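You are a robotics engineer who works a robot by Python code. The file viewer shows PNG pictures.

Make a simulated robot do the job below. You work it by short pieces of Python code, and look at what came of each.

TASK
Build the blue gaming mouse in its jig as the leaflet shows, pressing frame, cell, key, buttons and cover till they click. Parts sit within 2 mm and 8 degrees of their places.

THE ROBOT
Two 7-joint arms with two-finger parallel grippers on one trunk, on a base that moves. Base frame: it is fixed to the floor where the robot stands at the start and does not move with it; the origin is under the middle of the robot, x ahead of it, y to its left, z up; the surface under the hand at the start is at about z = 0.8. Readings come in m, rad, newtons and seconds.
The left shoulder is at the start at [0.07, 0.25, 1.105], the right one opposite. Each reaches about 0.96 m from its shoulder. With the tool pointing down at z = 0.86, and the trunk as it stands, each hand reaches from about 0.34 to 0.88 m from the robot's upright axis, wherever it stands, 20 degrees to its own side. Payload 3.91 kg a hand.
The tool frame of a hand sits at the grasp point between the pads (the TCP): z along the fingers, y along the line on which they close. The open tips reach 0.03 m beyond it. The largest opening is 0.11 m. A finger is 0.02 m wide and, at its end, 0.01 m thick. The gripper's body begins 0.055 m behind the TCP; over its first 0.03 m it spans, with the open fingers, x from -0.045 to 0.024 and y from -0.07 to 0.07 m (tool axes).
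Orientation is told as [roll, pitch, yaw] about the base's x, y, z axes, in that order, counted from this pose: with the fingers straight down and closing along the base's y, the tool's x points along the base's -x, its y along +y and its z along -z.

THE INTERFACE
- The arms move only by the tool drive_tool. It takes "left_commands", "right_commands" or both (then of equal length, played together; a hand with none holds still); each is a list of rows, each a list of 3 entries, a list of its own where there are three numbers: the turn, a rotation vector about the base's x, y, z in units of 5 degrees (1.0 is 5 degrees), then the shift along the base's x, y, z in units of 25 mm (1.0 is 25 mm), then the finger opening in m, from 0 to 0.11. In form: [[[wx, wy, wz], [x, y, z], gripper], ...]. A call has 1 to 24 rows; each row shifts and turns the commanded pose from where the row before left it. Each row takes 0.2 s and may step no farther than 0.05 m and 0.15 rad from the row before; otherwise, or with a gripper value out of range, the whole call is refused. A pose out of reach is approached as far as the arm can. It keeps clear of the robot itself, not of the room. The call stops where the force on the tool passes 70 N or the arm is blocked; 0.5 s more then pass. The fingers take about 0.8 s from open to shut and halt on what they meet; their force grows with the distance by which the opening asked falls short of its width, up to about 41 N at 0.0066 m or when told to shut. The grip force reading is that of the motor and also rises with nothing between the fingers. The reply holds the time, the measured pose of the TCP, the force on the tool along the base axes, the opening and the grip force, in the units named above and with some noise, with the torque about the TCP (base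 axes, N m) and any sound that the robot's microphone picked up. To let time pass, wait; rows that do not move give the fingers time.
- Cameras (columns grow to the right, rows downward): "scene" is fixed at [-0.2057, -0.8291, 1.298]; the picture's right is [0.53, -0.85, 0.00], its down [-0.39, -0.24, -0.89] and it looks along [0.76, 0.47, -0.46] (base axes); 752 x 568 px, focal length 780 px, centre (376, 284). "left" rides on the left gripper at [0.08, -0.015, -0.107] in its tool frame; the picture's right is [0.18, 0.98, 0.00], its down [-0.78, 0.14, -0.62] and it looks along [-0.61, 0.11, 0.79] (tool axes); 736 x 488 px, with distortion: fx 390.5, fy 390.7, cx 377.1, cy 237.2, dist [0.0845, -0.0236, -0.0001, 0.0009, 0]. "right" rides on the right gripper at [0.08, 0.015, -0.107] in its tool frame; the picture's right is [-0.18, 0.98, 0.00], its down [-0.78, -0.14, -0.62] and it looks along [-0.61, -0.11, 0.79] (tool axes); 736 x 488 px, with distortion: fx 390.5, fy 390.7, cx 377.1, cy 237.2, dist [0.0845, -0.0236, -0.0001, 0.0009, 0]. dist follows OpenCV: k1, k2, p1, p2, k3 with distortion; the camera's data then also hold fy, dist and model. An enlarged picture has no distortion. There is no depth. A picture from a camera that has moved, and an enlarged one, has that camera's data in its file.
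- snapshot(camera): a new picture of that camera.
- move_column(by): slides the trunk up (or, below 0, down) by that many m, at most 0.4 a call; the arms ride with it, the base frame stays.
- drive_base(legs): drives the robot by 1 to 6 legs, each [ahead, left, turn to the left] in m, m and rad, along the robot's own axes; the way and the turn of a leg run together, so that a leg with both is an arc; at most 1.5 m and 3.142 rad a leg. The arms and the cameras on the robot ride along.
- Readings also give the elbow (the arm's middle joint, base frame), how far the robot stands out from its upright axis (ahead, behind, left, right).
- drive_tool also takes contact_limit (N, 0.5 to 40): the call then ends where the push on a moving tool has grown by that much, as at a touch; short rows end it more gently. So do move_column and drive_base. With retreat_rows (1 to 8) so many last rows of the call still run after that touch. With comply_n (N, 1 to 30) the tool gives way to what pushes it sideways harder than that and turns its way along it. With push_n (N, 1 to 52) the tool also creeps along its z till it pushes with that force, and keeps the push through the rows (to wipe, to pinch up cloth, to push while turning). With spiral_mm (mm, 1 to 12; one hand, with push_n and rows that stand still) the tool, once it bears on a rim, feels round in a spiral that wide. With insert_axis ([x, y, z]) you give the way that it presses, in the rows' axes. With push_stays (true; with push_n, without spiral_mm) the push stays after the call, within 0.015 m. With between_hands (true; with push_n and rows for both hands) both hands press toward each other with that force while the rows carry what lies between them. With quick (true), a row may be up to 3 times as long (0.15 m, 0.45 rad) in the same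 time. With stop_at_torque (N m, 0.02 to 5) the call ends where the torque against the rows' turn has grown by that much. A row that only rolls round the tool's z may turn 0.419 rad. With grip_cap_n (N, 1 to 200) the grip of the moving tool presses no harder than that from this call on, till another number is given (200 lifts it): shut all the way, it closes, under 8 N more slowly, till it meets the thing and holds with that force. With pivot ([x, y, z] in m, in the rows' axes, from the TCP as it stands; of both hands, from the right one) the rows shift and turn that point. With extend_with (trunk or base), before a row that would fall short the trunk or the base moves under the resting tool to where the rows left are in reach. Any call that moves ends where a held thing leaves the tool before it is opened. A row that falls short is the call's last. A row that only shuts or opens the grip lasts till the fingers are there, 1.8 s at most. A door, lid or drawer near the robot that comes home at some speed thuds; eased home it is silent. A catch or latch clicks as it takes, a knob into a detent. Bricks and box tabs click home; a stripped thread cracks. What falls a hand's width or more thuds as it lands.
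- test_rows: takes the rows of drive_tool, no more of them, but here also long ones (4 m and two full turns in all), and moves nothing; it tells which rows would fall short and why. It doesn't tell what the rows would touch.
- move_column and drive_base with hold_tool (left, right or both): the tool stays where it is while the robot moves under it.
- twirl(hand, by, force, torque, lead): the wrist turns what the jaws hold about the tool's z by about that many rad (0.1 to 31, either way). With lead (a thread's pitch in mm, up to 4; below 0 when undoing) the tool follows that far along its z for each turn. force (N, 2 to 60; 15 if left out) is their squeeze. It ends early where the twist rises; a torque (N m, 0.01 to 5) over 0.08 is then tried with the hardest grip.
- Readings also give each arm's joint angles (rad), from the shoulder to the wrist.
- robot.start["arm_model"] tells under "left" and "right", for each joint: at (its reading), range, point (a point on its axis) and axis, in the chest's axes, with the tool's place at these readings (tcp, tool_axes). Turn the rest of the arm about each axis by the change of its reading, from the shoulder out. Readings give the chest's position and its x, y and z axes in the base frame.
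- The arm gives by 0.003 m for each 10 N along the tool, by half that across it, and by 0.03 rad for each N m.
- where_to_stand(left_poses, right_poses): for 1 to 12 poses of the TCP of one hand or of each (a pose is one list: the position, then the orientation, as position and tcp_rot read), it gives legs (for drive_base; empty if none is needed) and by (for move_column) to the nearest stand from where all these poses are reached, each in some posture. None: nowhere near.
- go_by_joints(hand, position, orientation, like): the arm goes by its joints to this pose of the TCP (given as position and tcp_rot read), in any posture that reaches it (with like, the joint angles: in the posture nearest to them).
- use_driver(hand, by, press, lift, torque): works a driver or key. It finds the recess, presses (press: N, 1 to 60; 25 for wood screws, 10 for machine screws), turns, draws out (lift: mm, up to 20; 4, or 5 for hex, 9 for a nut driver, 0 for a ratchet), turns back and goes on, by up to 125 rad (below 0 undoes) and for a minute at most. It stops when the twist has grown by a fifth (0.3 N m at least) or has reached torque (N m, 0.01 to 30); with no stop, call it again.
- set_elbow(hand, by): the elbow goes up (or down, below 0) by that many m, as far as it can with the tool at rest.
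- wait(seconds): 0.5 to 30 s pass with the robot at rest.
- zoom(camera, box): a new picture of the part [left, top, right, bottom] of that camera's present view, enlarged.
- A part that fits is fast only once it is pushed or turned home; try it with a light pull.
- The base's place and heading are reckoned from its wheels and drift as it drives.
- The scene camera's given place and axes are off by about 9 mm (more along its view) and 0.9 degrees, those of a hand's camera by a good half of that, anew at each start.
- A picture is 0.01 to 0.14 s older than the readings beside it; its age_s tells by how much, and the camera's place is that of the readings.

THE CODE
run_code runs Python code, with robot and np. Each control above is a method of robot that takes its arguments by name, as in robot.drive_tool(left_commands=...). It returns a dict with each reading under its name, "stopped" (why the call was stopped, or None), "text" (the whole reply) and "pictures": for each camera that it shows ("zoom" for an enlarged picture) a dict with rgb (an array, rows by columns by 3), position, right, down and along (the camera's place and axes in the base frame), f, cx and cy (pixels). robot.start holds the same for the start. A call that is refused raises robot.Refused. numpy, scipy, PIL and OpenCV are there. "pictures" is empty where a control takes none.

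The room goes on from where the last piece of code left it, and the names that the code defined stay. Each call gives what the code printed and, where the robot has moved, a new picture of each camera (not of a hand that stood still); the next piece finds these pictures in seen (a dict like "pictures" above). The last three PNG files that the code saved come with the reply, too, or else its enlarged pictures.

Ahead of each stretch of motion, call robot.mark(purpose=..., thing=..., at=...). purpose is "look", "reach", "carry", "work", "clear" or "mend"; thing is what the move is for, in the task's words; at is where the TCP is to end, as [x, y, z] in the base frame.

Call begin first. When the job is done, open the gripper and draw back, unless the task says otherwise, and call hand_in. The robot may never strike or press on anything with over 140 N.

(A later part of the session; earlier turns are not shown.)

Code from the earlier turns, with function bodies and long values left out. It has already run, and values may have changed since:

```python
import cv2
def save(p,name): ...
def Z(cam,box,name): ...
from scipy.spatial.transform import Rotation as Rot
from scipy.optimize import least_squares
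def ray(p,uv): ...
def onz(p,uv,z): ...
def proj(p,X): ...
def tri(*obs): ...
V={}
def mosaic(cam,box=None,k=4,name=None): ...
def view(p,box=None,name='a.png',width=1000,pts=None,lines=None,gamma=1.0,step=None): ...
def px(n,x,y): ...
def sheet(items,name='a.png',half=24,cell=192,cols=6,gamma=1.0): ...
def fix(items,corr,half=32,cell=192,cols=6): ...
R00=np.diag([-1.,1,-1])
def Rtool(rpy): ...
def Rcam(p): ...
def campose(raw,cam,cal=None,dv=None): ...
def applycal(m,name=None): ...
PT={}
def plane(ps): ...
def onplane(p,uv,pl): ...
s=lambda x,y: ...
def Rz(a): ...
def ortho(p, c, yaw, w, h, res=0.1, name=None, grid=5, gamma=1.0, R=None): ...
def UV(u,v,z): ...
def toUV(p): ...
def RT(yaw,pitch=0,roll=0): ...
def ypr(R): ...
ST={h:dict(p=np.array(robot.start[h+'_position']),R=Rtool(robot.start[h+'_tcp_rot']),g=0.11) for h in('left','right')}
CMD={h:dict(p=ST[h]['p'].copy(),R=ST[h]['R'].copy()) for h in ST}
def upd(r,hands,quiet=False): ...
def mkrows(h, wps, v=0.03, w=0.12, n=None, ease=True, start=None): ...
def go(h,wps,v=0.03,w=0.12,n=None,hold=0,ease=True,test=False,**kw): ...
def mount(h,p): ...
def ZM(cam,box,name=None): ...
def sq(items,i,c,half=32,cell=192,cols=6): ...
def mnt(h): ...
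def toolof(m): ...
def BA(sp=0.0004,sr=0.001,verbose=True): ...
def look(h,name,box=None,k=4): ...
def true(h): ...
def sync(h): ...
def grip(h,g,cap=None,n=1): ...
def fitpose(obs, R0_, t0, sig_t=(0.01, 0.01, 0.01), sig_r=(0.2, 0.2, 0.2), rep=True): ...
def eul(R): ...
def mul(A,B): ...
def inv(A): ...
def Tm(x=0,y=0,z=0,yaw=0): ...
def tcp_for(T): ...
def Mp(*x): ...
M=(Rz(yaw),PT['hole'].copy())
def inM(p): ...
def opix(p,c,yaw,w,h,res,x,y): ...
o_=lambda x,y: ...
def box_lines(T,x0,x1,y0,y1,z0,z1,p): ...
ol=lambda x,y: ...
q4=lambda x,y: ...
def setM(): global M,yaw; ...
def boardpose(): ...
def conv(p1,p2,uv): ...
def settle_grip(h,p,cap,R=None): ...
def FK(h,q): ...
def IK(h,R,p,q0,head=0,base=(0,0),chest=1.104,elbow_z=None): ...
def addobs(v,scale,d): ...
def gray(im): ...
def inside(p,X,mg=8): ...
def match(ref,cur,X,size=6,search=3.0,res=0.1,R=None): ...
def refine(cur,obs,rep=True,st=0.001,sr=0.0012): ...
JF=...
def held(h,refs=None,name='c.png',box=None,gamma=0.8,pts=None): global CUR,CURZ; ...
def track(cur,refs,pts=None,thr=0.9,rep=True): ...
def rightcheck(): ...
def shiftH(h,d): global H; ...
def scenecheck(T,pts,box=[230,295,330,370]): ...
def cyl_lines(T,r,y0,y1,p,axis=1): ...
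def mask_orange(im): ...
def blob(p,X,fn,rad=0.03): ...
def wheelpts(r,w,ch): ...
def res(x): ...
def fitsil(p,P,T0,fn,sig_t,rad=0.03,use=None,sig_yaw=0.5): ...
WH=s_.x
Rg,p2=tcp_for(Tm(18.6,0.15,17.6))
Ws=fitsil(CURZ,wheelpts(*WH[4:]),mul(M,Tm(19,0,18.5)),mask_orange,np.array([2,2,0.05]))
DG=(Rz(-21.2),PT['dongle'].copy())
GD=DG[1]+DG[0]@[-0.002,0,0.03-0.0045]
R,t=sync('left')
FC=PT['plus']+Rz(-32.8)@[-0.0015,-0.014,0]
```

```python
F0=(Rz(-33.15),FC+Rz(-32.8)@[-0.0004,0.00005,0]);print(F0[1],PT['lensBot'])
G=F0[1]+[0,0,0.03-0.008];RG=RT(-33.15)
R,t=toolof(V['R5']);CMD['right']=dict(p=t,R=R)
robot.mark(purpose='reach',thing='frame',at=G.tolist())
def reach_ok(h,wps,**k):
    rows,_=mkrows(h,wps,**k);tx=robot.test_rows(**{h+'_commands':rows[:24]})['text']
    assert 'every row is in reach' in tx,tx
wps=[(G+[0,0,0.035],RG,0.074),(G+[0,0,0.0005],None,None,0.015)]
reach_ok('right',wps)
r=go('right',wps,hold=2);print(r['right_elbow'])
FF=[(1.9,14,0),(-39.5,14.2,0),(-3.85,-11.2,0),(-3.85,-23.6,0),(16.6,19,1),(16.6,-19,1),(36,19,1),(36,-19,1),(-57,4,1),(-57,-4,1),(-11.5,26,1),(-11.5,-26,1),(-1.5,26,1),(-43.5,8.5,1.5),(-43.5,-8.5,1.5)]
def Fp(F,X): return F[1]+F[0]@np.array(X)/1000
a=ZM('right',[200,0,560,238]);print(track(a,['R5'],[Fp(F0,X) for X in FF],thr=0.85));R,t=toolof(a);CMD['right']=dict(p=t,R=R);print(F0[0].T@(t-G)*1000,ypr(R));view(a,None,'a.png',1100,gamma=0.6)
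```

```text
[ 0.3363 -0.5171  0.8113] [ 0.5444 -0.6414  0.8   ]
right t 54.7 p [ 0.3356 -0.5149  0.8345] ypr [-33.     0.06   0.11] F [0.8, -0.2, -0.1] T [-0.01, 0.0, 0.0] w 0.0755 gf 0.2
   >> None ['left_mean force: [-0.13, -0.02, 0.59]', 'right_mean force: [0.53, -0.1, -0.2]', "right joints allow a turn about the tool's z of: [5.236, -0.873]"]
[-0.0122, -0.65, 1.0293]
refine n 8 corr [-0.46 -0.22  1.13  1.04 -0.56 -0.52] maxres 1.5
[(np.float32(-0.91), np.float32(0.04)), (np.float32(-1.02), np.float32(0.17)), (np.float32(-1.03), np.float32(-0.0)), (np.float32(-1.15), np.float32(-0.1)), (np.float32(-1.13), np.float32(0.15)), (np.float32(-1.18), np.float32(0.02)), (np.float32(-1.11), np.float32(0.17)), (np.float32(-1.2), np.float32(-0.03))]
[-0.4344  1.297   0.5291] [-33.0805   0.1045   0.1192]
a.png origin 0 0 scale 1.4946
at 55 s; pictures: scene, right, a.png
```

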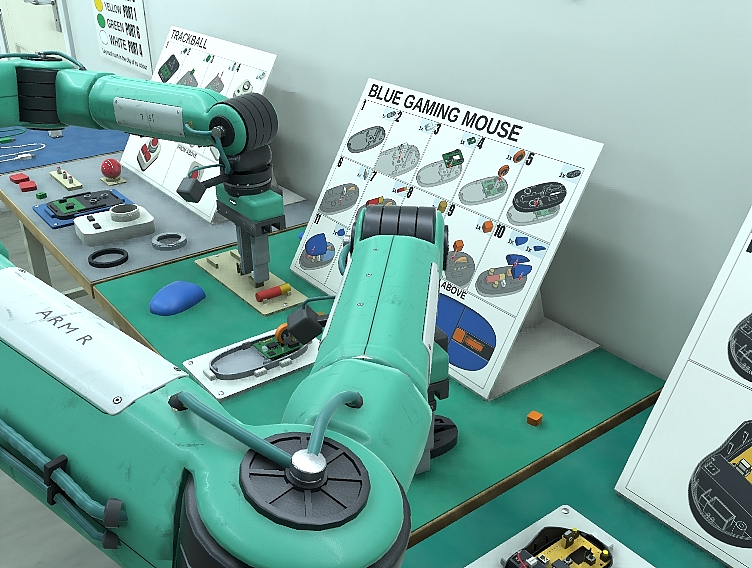

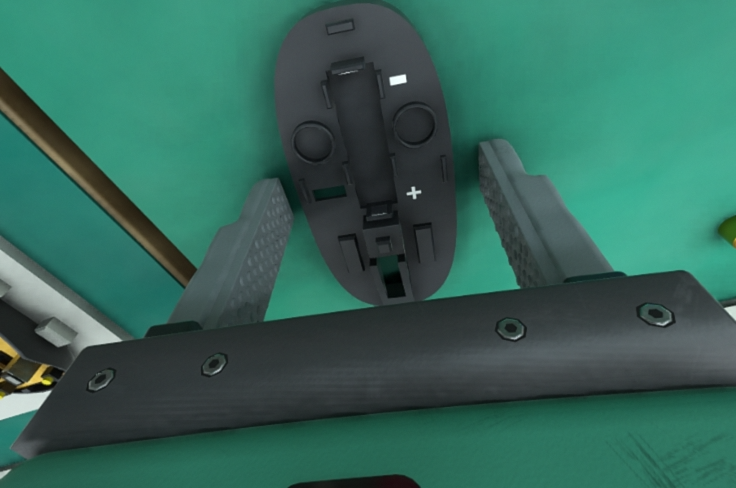

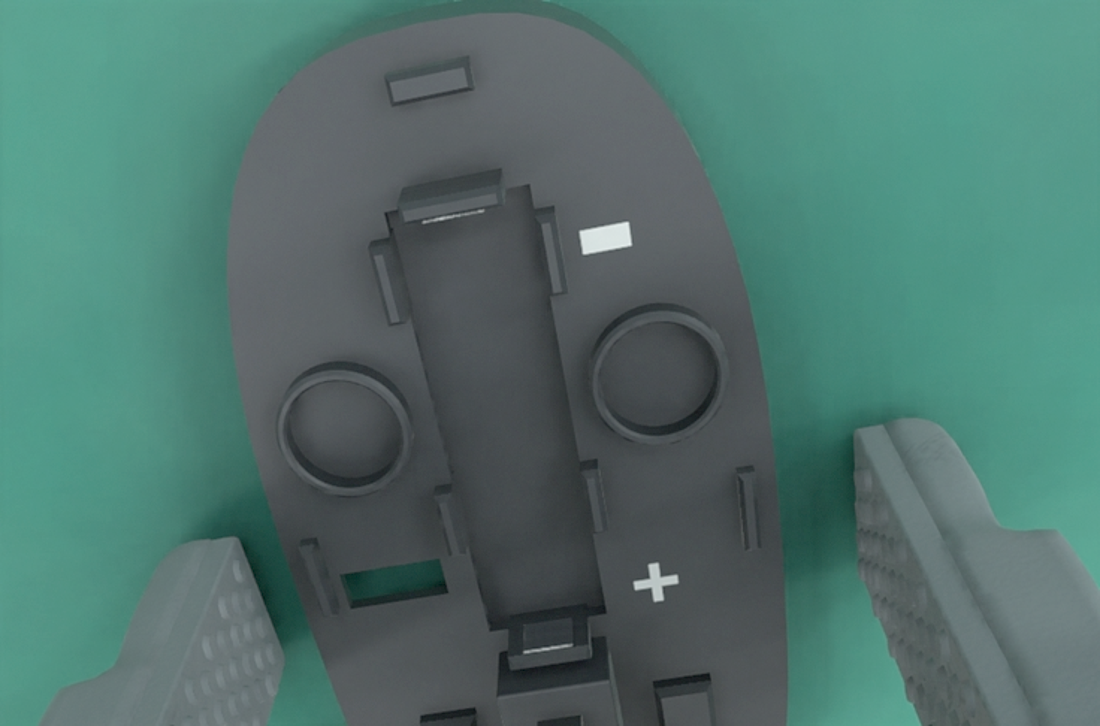

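```python
m=look('right','R6',[230,0,520,320]);track(m,['R5'],[Fp(F0,X) for X in FF],thr=0.85)
settle_grip('right',G,35)
def partpose(cur,refs,T0,feats,thr=0.85,sig_t=(.003,.003,.001),sig_r=(.01,.01,.03),Tguess=None):
    # ref pictures show the part at pose T0; find its pose in cur
    Tg=Tguess or T0;D=mul(T0,inv(Tg));c2=dict(cur);Rc=D[0]@Rcam(cur);c2.update(position=D[1]+D[0]@cur['position'],right=Rc[:,0],down=Rc[:,1],along=Rc[:,2])
    obs=[];ds=[]
    for X in feats:
        ms=[mm for mm in(match(V[v],c2,Fp(T0,X),size=7,R=T0[0]) for v in refs) if mm]
        if ms:
            mm=max(ms,key=lambda a:a[0])
            if mm[0]>thr: obs.append((cur,X,mm[1]));ds.append(mm[2])
    ok=np.linalg.norm(np.array(ds)-np.median(ds,0),axis=1)<1.0;obs=[o for o,k in zip(obs,ok) if k]
    return fitpose(obs,*Tg,sig_t=sig_t,sig_r=sig_r)
m=look('right','R7',[230,0,520,320]);Fs=partpose(m,['R6'],F0,FF)
H=mul(inv(toolof(m)),Fs);print('in hand',H[1]*1000,eul(R00@H[0]))
ortho(m,Fs[1],0,140,70,0.1,'a.png',gamma=0.6,R=Fs[0])
b=ZM('scene',[200,305,320,395]);view(b,None,'b.png',1300,pts=proj(b,[PT['pinL'],PT['pinR'],Mp(19,-6,18.5)]))
```

```text
R6 true [ 0.3355 -0.5153  0.8343] [-33.15   0.13   0.13] true-reading [-0.1 -0.4 -0.2] true-cmd [-1.1  0.5  0.5]
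refine n 10 corr [-0.6  -0.57  0.84  0.99 -0.49 -0.33] maxres 2.2
right t 56.3 p [ 0.3351 -0.5153  0.8331] ypr [-33.     0.     0.11] F [0.7, -0.4, 2.4] T [0.09, 0.06, 0.01] w 0.0583 gf 31.7
   >> None ["right joints allow a turn about the tool's z of: [5.236, -0.873]"]
err (tool-ish axes) [-1.8828 -1.5923  0.4413] [-33.0947  -0.0754  -0.0065]
R7 true [ 0.3338 -0.5174  0.8337] [-33.09  -0.08  -0.01] true-reading [-1.3 -2.1  0.6] true-cmd [0. 0. 0.]
fit t [ 0.3343 -0.5177  0.8116] ypr [-33.15  -0.33  -0.16] res [ 0.1  0.1 -0.   0.  -0.1 -0.1  0.1  0.1  0.3 -0.   0.1  0.  -0.1 -0.  -0.3 -0.2 -0.1  0.  -0.1  0.   0.  -0.   0.1  0.1]
in hand [-0.5076  0.0763 22.1388] [-0.06 -0.25 -0.15]
b.png origin 0 0 scale 1.7287
at 56 s; pictures: scene, right, a.png, b.png
```

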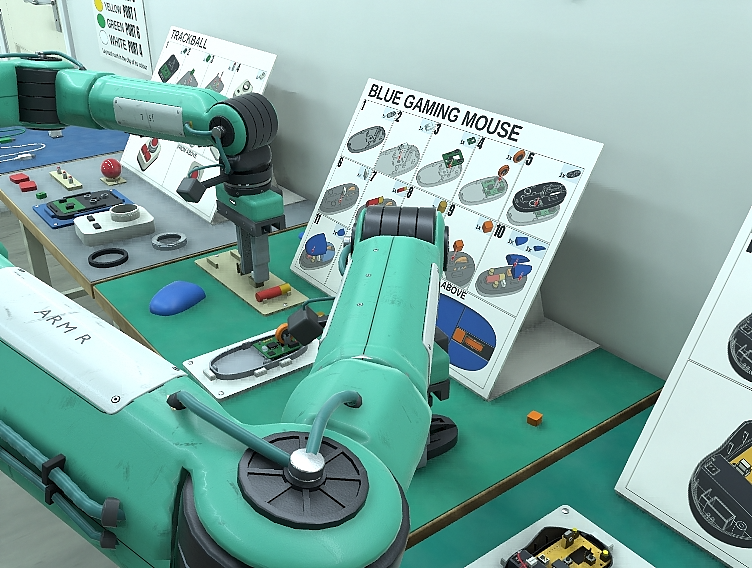

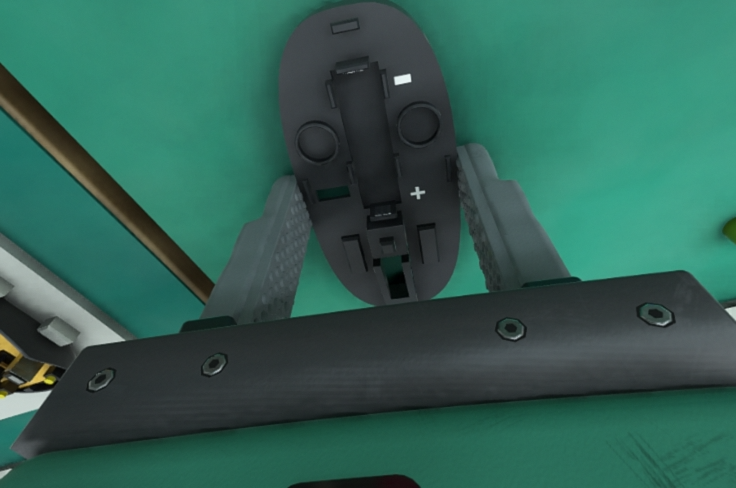

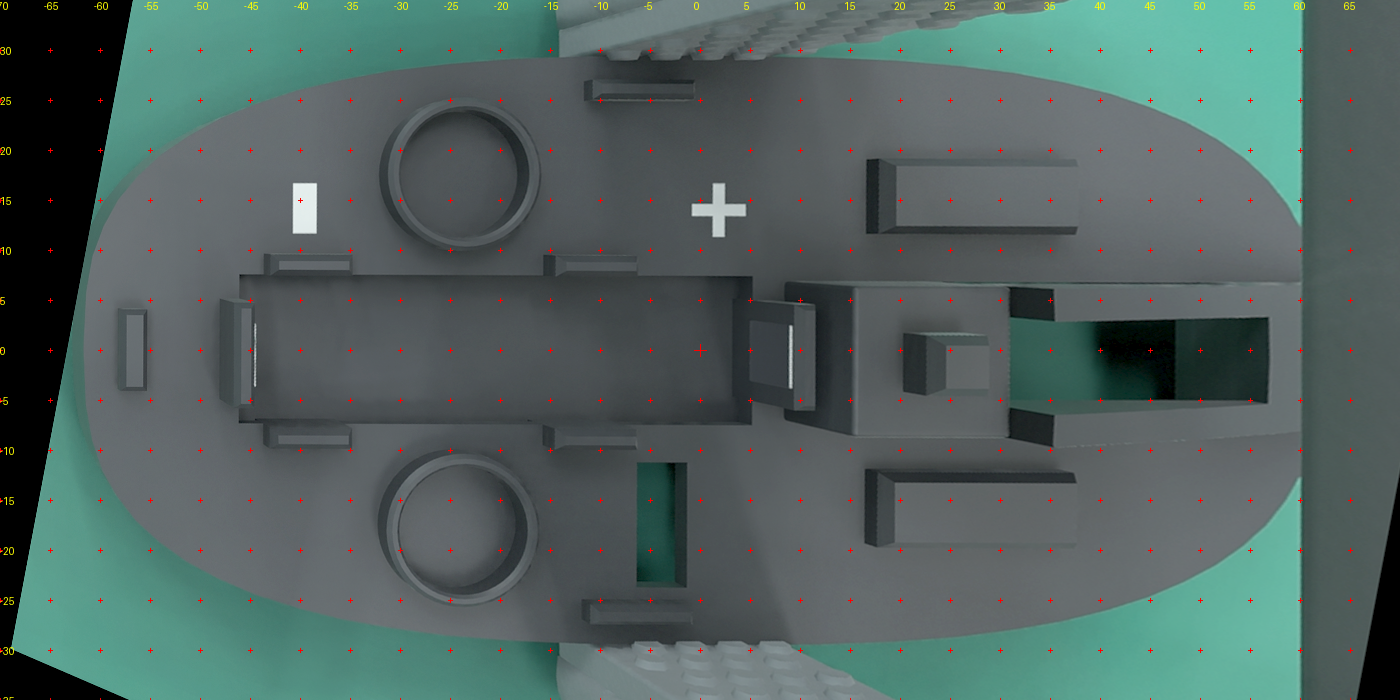

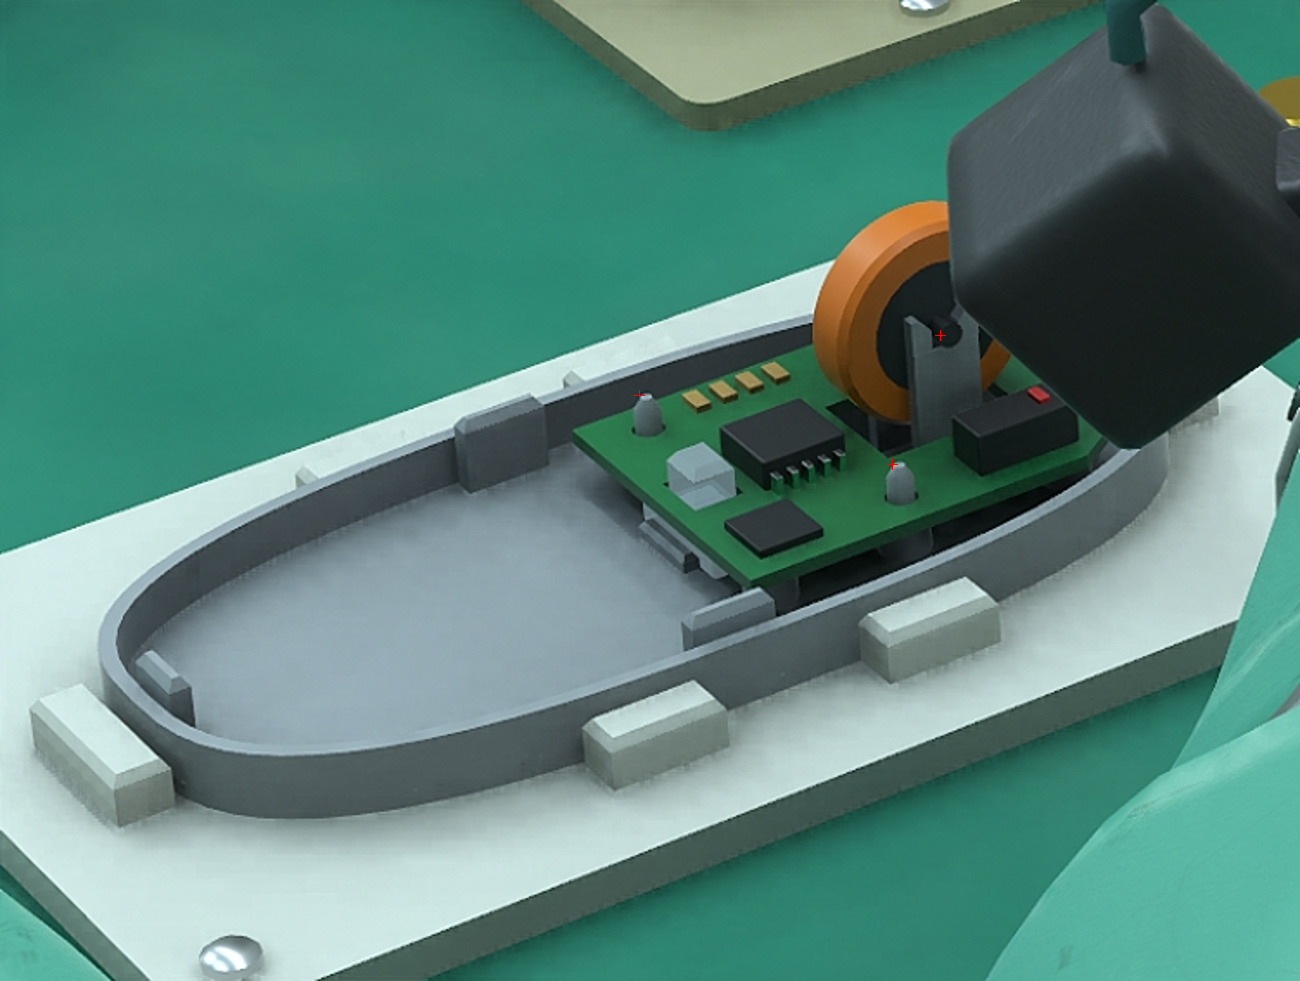

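```python
R,t=toolof(V['R7']);t=t+[0.0015,0.0005,0];CMD['right']=dict(p=t,R=R)
Rg,pg=tcp_for(Tm(-17,-0.1,17.8));print(pg,ypr(Rg))
wps=[(t+[0,0,0.025],None,None,0.014),(t+UV(0,0.03,0.05),None,None,0.025),(pg+UV(0,-0.03,0.038),Rg,None),(pg+[0,0,0.031],None,None,0.016),(pg+[0,0,0.018],None,None,0.007)]
reach_ok('right',wps+[(pg,None,None)])
robot.mark(purpose='carry',thing='frame',at=pg.tolist())
r=go('right',wps,v=0.035,hold=2);print(r['right_elbow'])
m=look('right','R8',[60,0,700,320]);print(track(m,['L6','L3','R3','R0'],[Mp(*x) for x in JF]+[PT['trayscrR'],PT['w1']+[0.004,0,0]],thr=0.85));view(m,None,'a.png',1500,gamma=0.8)
Fs=partpose(m,['R6'],F0,FF,Tguess=mul(toolof(m),H));H=mul(inv(toolof(m)),Fs);print('in hand',H[1]*1000,eul(R00@H[0]))
T=held('right',['R8'],None)
```

```text
[ 0.3906 -0.2907  0.8469] [-21.157    0.2511   0.1498]
right t 59.7 p [ 0.3904 -0.2886  0.8651] ypr [-21.43   0.4    0.11] F [0.0, 1.2, -0.3] T [0.03, -0.01, 0.0] w 0.0583 gf 32.7
   >> None ['left_mean force: [-0.16, -0.08, -0.02]', 'right_mean force: [0.19, -0.11, -0.29]', "right joints allow a turn about the tool's z of: [4.712, -1.222]"]
[0.1894, -0.5969, 0.9861]
R8 true [ 0.3913 -0.2918  0.8644] [-21.62   0.37   0.2 ] true-reading [ 0.9 -3.2 -0.7] true-cmd [ 0.8 -1.1 -0.4]
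refine n 1 corr [ 0.25  0.01  0.29 -0.08  1.45  0.02] maxres 0.1
[(np.float32(0.31), np.float32(-0.33)), (np.float32(2.44), np.float32(-2.82)), (np.float32(0.63), np.float32(-1.43))]
a.png origin 0 0 scale 0.6017
fit t [ 0.3917 -0.2903  0.8423] ypr [-21.66   0.13   0.07] res [-0.   0.2 -0.1  0.   0.5  0.  -0.1 -0.1 -0.3 -0.1  0.2 -0.1 -0.3 -0.2  0.1  0.3]
in hand [-0.5101  0.0607 22.1018] [-0.05 -0.24 -0.14]
refine n 8 corr [0.06 0.73 0.79 0.05 1.43 0.02] maxres 3.9
held part in M: picture [-16.47   0.53  35.38] [-0.41  0.17  0.05]  reported [-15.92  -0.86  35.41]
at 60 s; pictures: scene, right, a.png
```

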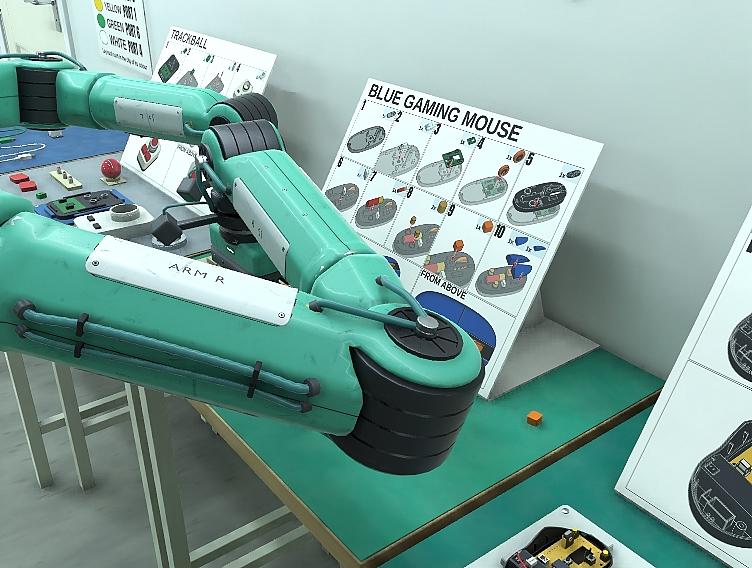

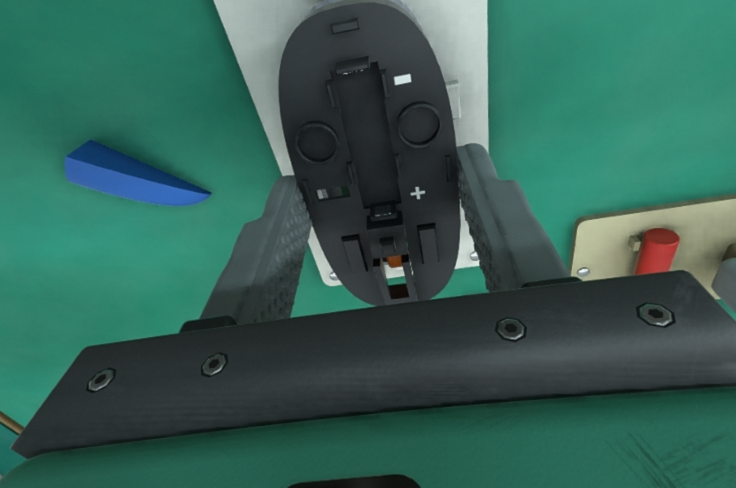

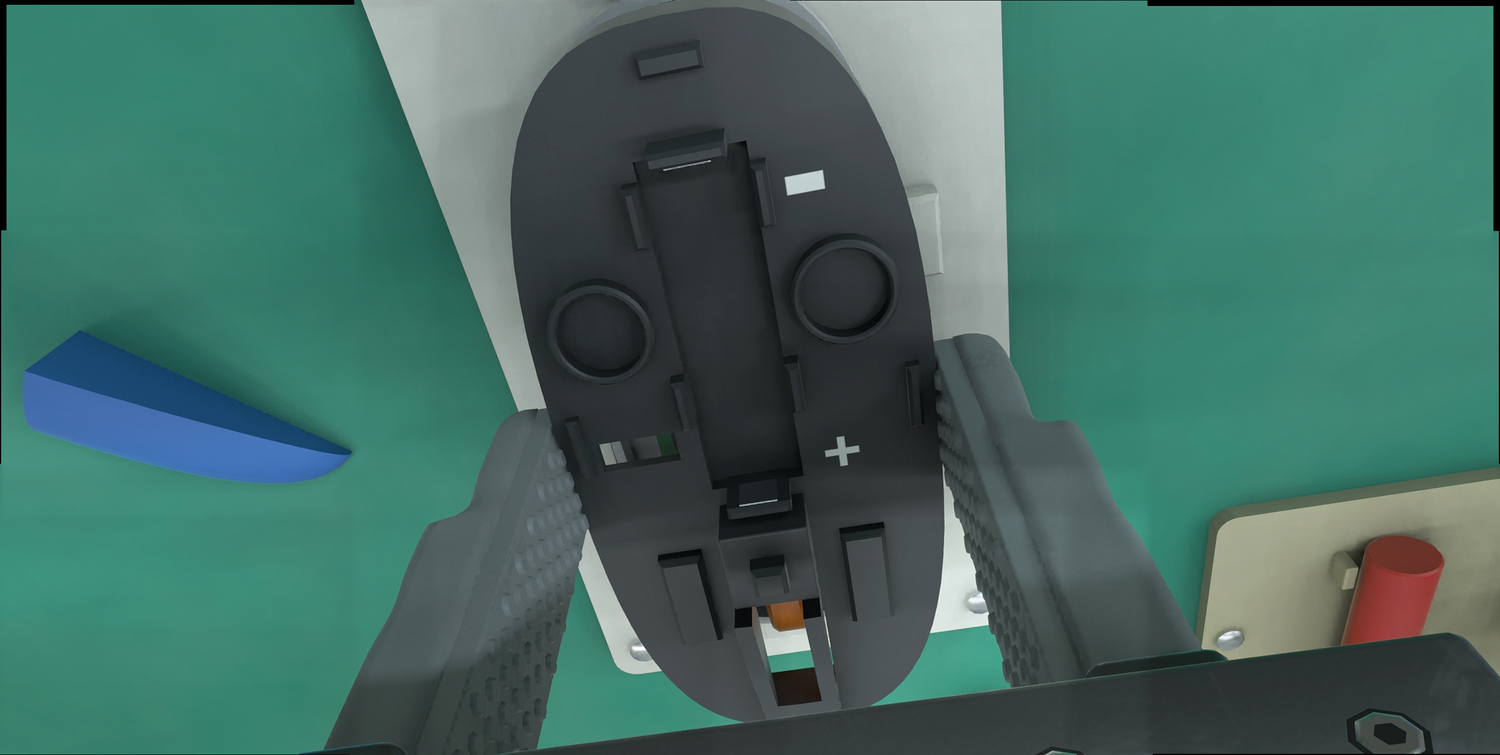

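```python
def edge_y(p,x,sy,z=-2.0,y0=46):
    X=Mp(x,sy*y0,z)
    if not inside(p,np.array([Mp(x+a_,sy*y0+b_,z) for a_ in(-1.5,1.5) for b_ in(-3,3)]),12): return None
    im=ortho(p,X,0,3,6,0.05,R=M[0]).astype(float).mean(1);im=im[::-1] if sy>0 else im   # inside -> outside
    rr=im[:,0]
    if not(im[:8,0].mean()>100 and im[-8:,1].mean()>1.6*im[-8:,0].mean()): return None
    g=-np.gradient(cv2.GaussianBlur(rr[:,None],(0,0),1.5)[:,0]);i=g.argmax()
    return y0+(i+.5-len(rr)/2)*0.05
for v in('R3','L6','R0','R8'):
    print(v,[[(x,round(e,2)) for x in range(-80,56,15) for e in[edge_y(V[v],x,sy)] if e] for sy in(1,-1)])
ortho(V['R8'],Mp(-17,0,-2),0,170,100,0.12,'a.png',gamma=0.7,R=M[0])
print(proj(V['R8'],PT['trayscrR'])*.6017)
```

```text
R3 [[(-80, np.float64(48.72)), (-65, np.float64(48.72)), (-50, np.float64(48.72)), (-35, np.float64(48.72)), (-20, np.float64(48.72)), (-5, np.float64(47.92)), (10, np.float64(47.92)), (25, np.float64(47.92))], [(-80, np.float64(47.42)), (-65, np.float64(47.48)), (10, np.float64(47.62)), (25, np.float64(47.68)), (40, np.float64(47.68)), (55, np.float64(47.72))]]
L6 [[(-35, np.float64(48.52)), (-20, np.float64(48.48)), (-5, np.float64(48.48)), (10, np.float64(48.42)), (25, np.float64(48.42)), (40, np.float64(48.38)), (55, np.float64(48.38))], [(-20, np.float64(47.92)), (-5, np.float64(47.98)), (10, np.float64(47.98)), (25, np.float64(47.98)), (40, np.float64(48.02)), (55, np.float64(48.08))]]
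R0 [[(-20, np.float64(48.12)), (-5, np.float64(48.12)), (10, np.float64(48.12)), (25, np.float64(48.12)), (40, np.float64(48.18)), (55, np.float64(48.18))], []]
R8 [[(-35, np.float64(48.68)), (-20, np.float64(48.68))], [(-80, np.float64(46.62)), (-65, np.float64(46.62)), (-50, np.float64(46.68)), (-35, np.float64(46.68)), (-20, np.float64(46.72)), (40, np.float64(46.82)), (55, np.float64(46.88))]]
[[1230.4559  639.5025]]
at 60 s; pictures: a.png
```

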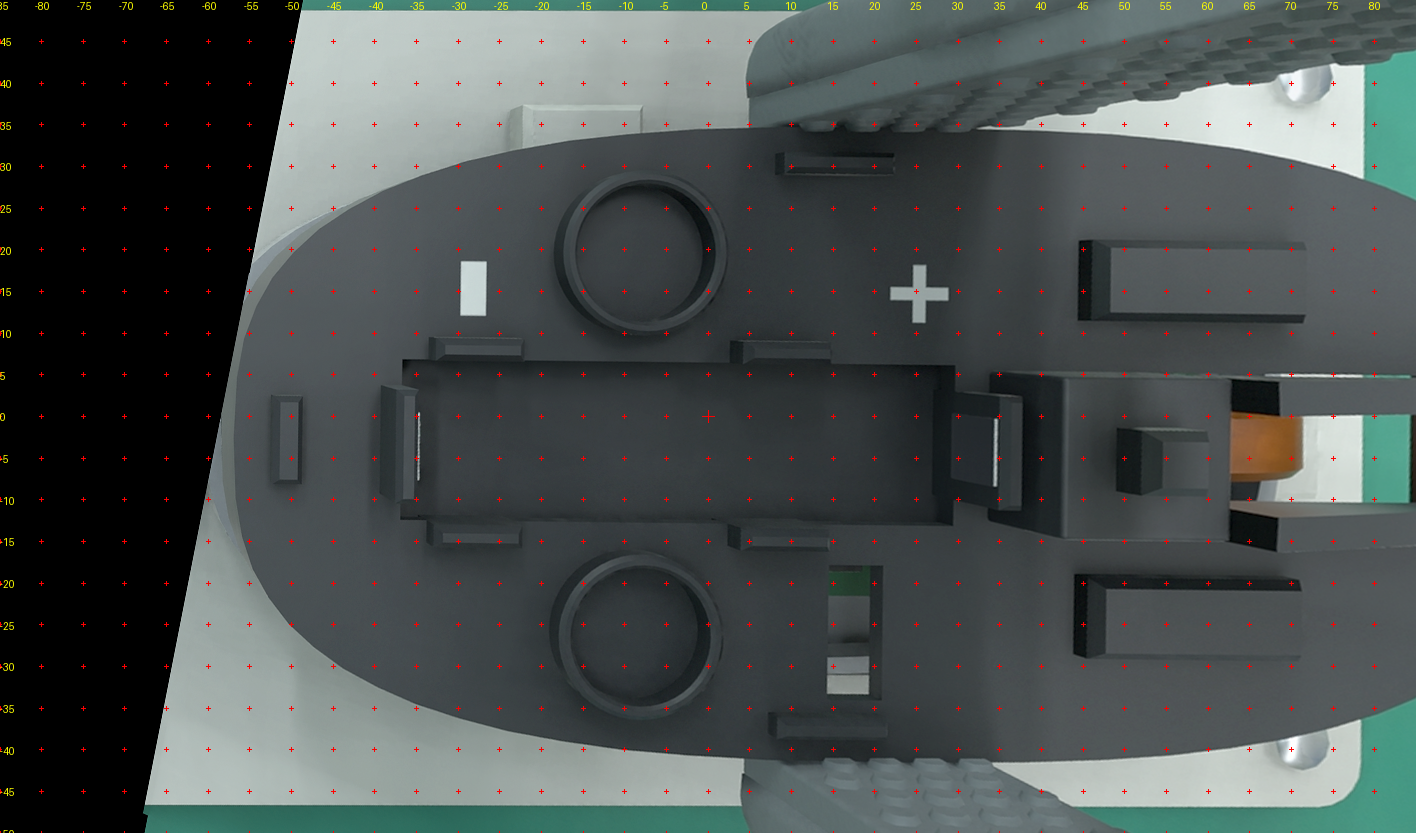

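```python
def edge(p,X,n,half=3):
    tt=np.cross(n,[0,0,1]);R=np.stack([tt,n,[0,0,1]],1)
    if not inside(p,np.array([X+(tt*a_+n*b_)/1000 for a_ in(-1.5,1.5) for b_ in(-half,half)]),12): return None
    I=ortho(p,X,0,3,2*half,0.05,R=R).astype(float)[::-1];im=I.mean(1)
    if not(I[:8,:,0].min()>95 and (I[-8:,:,1].mean(0)>1.6*I[-8:,:,0].mean(0)).all()): return None
    g=-np.gradient(cv2.GaussianBlur(im[:,:1],(0,0),1.5)[:,0]);i=g.argmax()
    return (i+.5-len(im)/2)*0.05
def jig_edges():
    E=[(Mp(x,sy*48.05,-2.3),M[0][:,1]*sy) for x in range(-88,58,8) for sy in(1,-1)]
    return E+[(Mp(x,y,-2.3),M[0][:,0]*sx) for y in range(-40,41,8) for x,sx in((62.05,1),(-96.05,-1))]
def refine(cur,obs,rep=True,st=0.001,sr=0.0012,edges=()):
    R_,t_=Rcam(cur),cur['position'].copy()
    def setp(x):
        R=Rot.from_rotvec(x[:3]).as_matrix()@R_;cur.update(position=t_+x[3:],right=R[:,0],down=R[:,1],along=R[:,2])
    X=np.array([o[0] for o in obs]);Q=np.array([o[1] for o in obs])
    def res(x):
        setp(x);r=[((proj(cur,X)-Q)*1560/cur['f']/1.2).ravel()] if len(obs) else []
        r.append([(onz(cur,q,X0[2])-X0)@n*1000/0.15 for X0,n,q in edges])
        return np.concatenate(r+[x[:3]/sr,x[3:]/st])
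    s_=least_squares(res,np.zeros(6),x_scale=1e-3,loss='soft_l1',f_scale=1.5);setp(s_.x)
    if rep: print('refine pts',len(obs),'edges',len(edges),'corr',(s_.x*1000).round(2),'maxres',abs(s_.fun[:-6]).max().round(1))
def track(cur,refs,pts=None,thr=0.9,rep=True,edges=True,extra=()):
    obs=[];info=[]
    for X in (pts if pts is not None else [Mp(*x) for x in JF]):
        ms=[mm for mm in(match(V[v],cur,X,size=7) for v in refs) if mm]
        if ms:
            mm=max(ms,key=lambda a:a[0])
            if mm[0]>thr: obs.append((X,mm[1]));info.append(tuple(float(round(float(k),2)) for k in mm[2]))
    if obs:
        d=np.array(info);ok=np.linalg.norm(d-np.median(d,0),axis=1)<0.8;obs=[o for o,k in zip(obs,ok) if k]
    E=[]
    if edges:
        for X,n in jig_edges():
            e=edge(cur,X,n)
            if e is not None: E.append((X,n,proj(cur,X+n*e/1000)[0]))
    obs+=list(extra)
    if not obs and not E: print('NO MATCH',info);return
    refine(cur,obs,rep,edges=E);return info
m=V['R8'];applycal(m);track(m,[],[],extra=[(PT['trayscrR'],np.array((1230,639))/.6017)])
T=mul(inv(M),mul(toolof(m),H));print(T[1]*1000,eul(T[0]))
applycal(V['L6']);track(V['L6'],['L3'],[Mp(*x) for x in JF]+[PT['trayscrR'],PT['dongle']+[0,0.006,0],PT['dongle']-[0,0.006,0],PT['w1']+[0.004,0,0]])
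btip=onz(m,np.array((352,453))/.6017,0.8005);bcor=onz(m,np.array((79,330))/.6017,0.8003);print(btip,bcor)
FP=[PT['trayscrR'],btip,bcor,Mp(-27.5,35,4),Mp(-40.5,35,4)]
T=held('right',['R8'],None,box=[130,0,620,325],pts=FP)
```

```text
refine pts 1 edges 20 corr [ 0.24 -0.15  2.23 -1.22  0.82  1.02] maxres 1.5
[-17.3238  -0.3289  36.4354] [-0.33  0.12  0.08]
refine pts 8 edges 26 corr [ 0.92 -2.74  1.04 -0.97 -0.51 -0.96] maxres 3.7
[ 0.3675 -0.3749  0.8005] [ 0.3201 -0.3989  0.8003]
refine pts 4 edges 19 corr [-0.2  -0.43  1.87 -1.23  0.87  0.9 ] maxres 0.7
held part in M: picture [-17.3   -0.35  36.34] [-0.35  0.1   0.06]  reported [-15.92  -0.86  35.41]
at 60 s; pictures: 401_zoom.png
```

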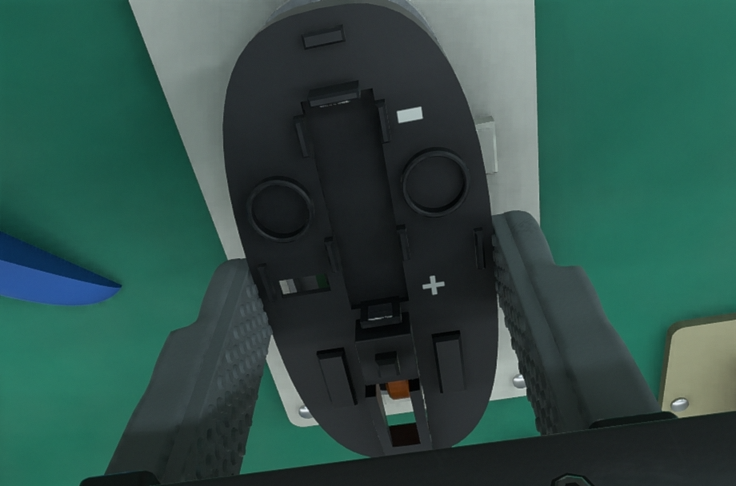

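```python
Rg,p2=tcp_for(Tm(-16.9,-0.2,28.5))
r=go('right',[(p2,Rg,None)],n=3,hold=2,contact_limit=4)
T=held('right',['R8'],None,box=[130,0,620,325],pts=FP)
z=ZM('right',[320,210,470,310]);view(z,None,'c.png',1100,gamma=0.6)
```

```text
right t 60.9 p [ 0.3882 -0.2886  0.8555] ypr [-21.03   0.46   0.23] F [-0.9, 0.5, -0.4] T [0.0, -0.01, 0.0] w 0.0583 gf 32.1
   >> None ['left_mean force: [-0.16, 0.08, 0.33]', 'right_mean force: [0.34, -0.02, 0.07]', "right joints allow a turn about the tool's z of: [4.712, -1.222]"]
refine pts 2 edges 20 corr [-0.26 -0.63  0.68 -0.91 -0.14 -0.08] maxres 1.2
held part in M: picture [-18.39  -0.75  27.42] [0.16 0.21 0.03]  reported [-17.69  -0.34  27.45]
c.png origin 0 0 scale 1.4946
at 61 s; pictures: scene, right, c.png
```

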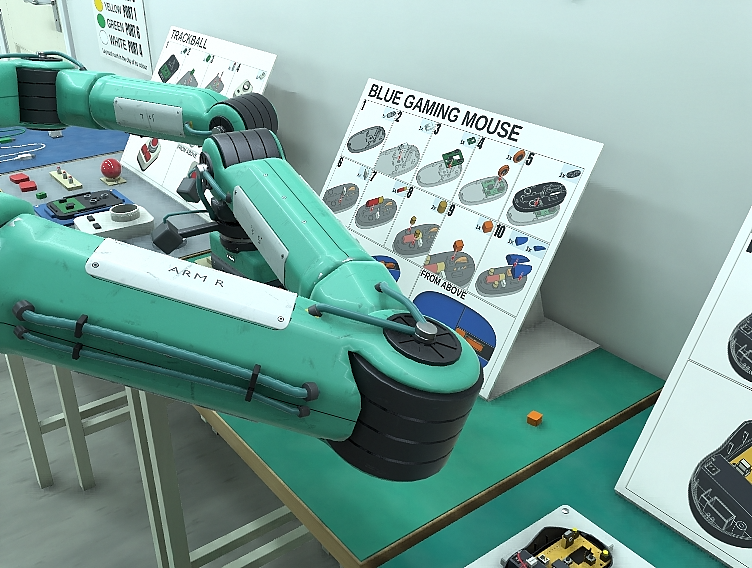

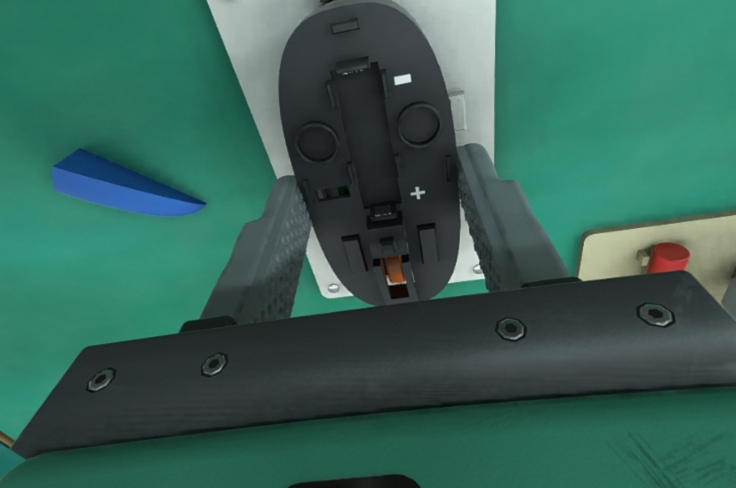

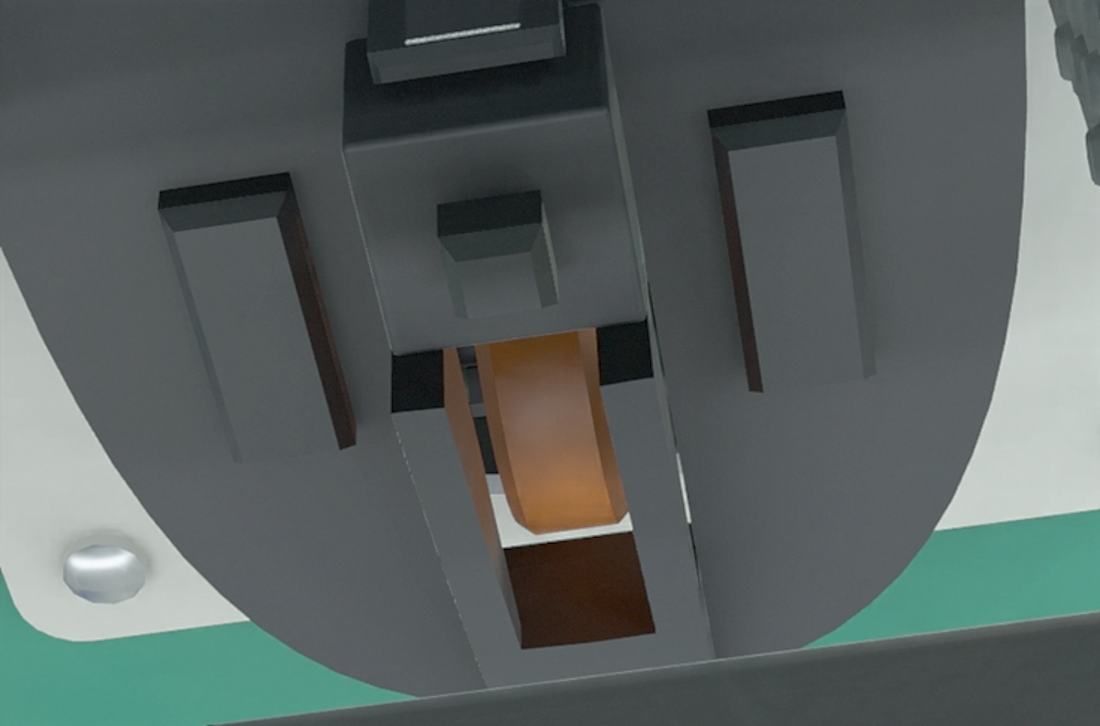

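```python
V['R9']=CUR
FP+=[PT['jigscrFR'],PT['jigscrFL']]
Rg,p2=tcp_for(Tm(-17.1,-0.3,22.3))
r=go('right',[(p2,None,None)],n=2,hold=2,contact_limit=4)
T=held('right',['R8','R9'],None,box=[130,0,620,325],pts=FP)
z=ZM('right',[320,210,470,310]);view(z,None,'c.png',1100,gamma=0.6)
```

```text
right t 61.9 p [ 0.3931 -0.29    0.8514] ypr [-21.03   0.46   0.23] F [0.5, 0.5, -0.6] T [-0.04, 0.0, -0.01] w 0.0583 gf 31.9
   >> None ['left_mean force: [-0.04, 0.3, -0.03]', 'right_mean force: [-0.45, 0.41, -0.25]', "right joints allow a turn about the tool's z of: [4.712, -1.222]"]
refine pts 3 edges 21 corr [-0.98 -0.8   1.82 -0.35  0.35  1.11] maxres 1.1
held part in M: picture [-15.61  -0.42  22.66] [0.14 0.17 0.01]  reported [-15.32  -0.68  21.46]
c.png origin 0 0 scale 1.4946
at 62 s; pictures: scene, right, c.png
```

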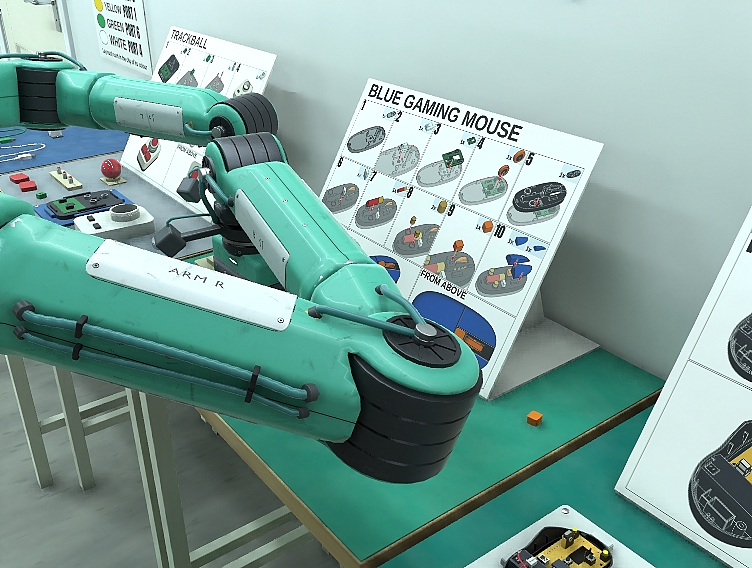

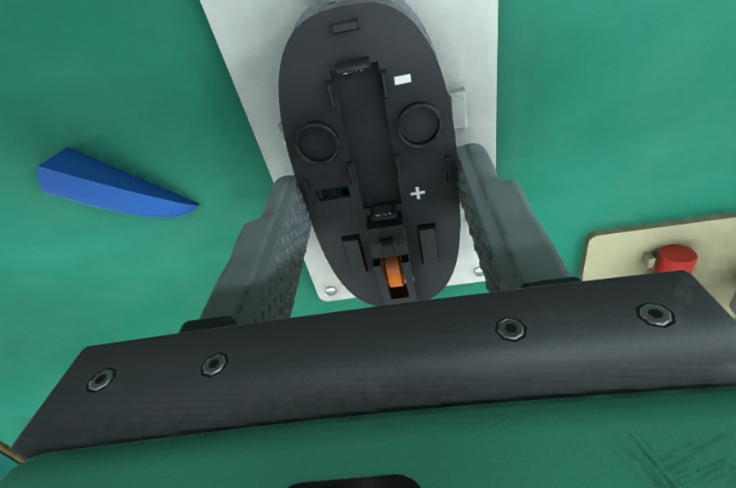

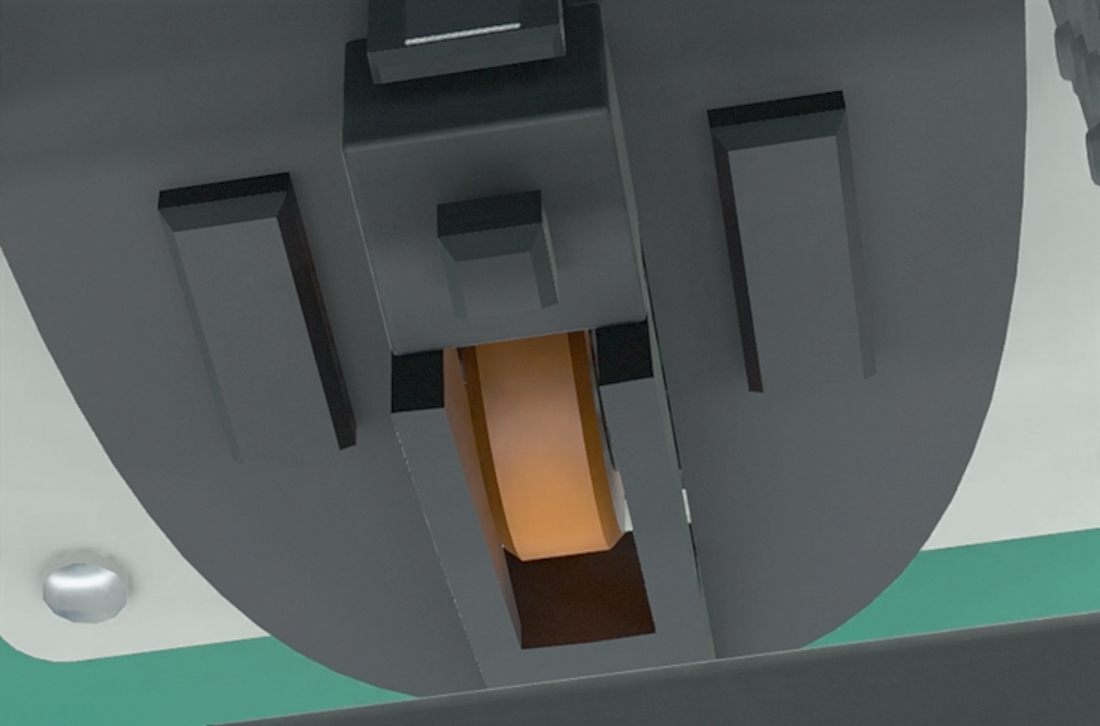

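```python
def nudge(h,*ds,n=None,hold=2,dyaw=0,**kw):
    # successive shifts in the mouse frame (mm), one row each
    rows=[[[0,0,dyaw/5 if i==0 else 0],(M[0]@np.array(d)/25).tolist(),ST[h]['g']] for i,d in enumerate(ds)]+[[[0,0,0],[0,0,0],ST[h]['g']]]*hold
    r=robot.drive_tool(**{h+'_commands':rows},**kw);upd(r,[h]);return r
r=nudge('right',(-1.0,0.15,-0.7),(0,0,-1.4),(0,0,-1.4),(0,0,-1.2),contact_limit=5)
T=held('right',['R8','R9'],None,box=[130,0,620,325],pts=FP);view(CUR,None,'c.png',1100,gamma=0.6)
```

```text
right t 63.3 p [ 0.3916 -0.2889  0.8468] ypr [-21.03   0.46   0.23] F [0.7, -0.3, -0.1] T [0.0, -0.01, -0.02] w 0.0583 gf 31.4
   >> None ['left_mean force: [-0.28, -0.33, 0.11]', 'right_mean force: [-0.44, 0.1, 0.12]', "right joints allow a turn about the tool's z of: [4.712, -1.222]"]
refine pts 2 edges 17 corr [-0.15 -0.03  0.08 -0.07 -0.39  1.62] maxres 0.7
held part in M: picture [-16.99   0.76  18.48] [ 0.11  0.18 -0.01]  reported [-17.08   1.16  16.85]
c.png origin 0 0 scale 1.4946
at 63 s; pictures: scene, right, c.png
```

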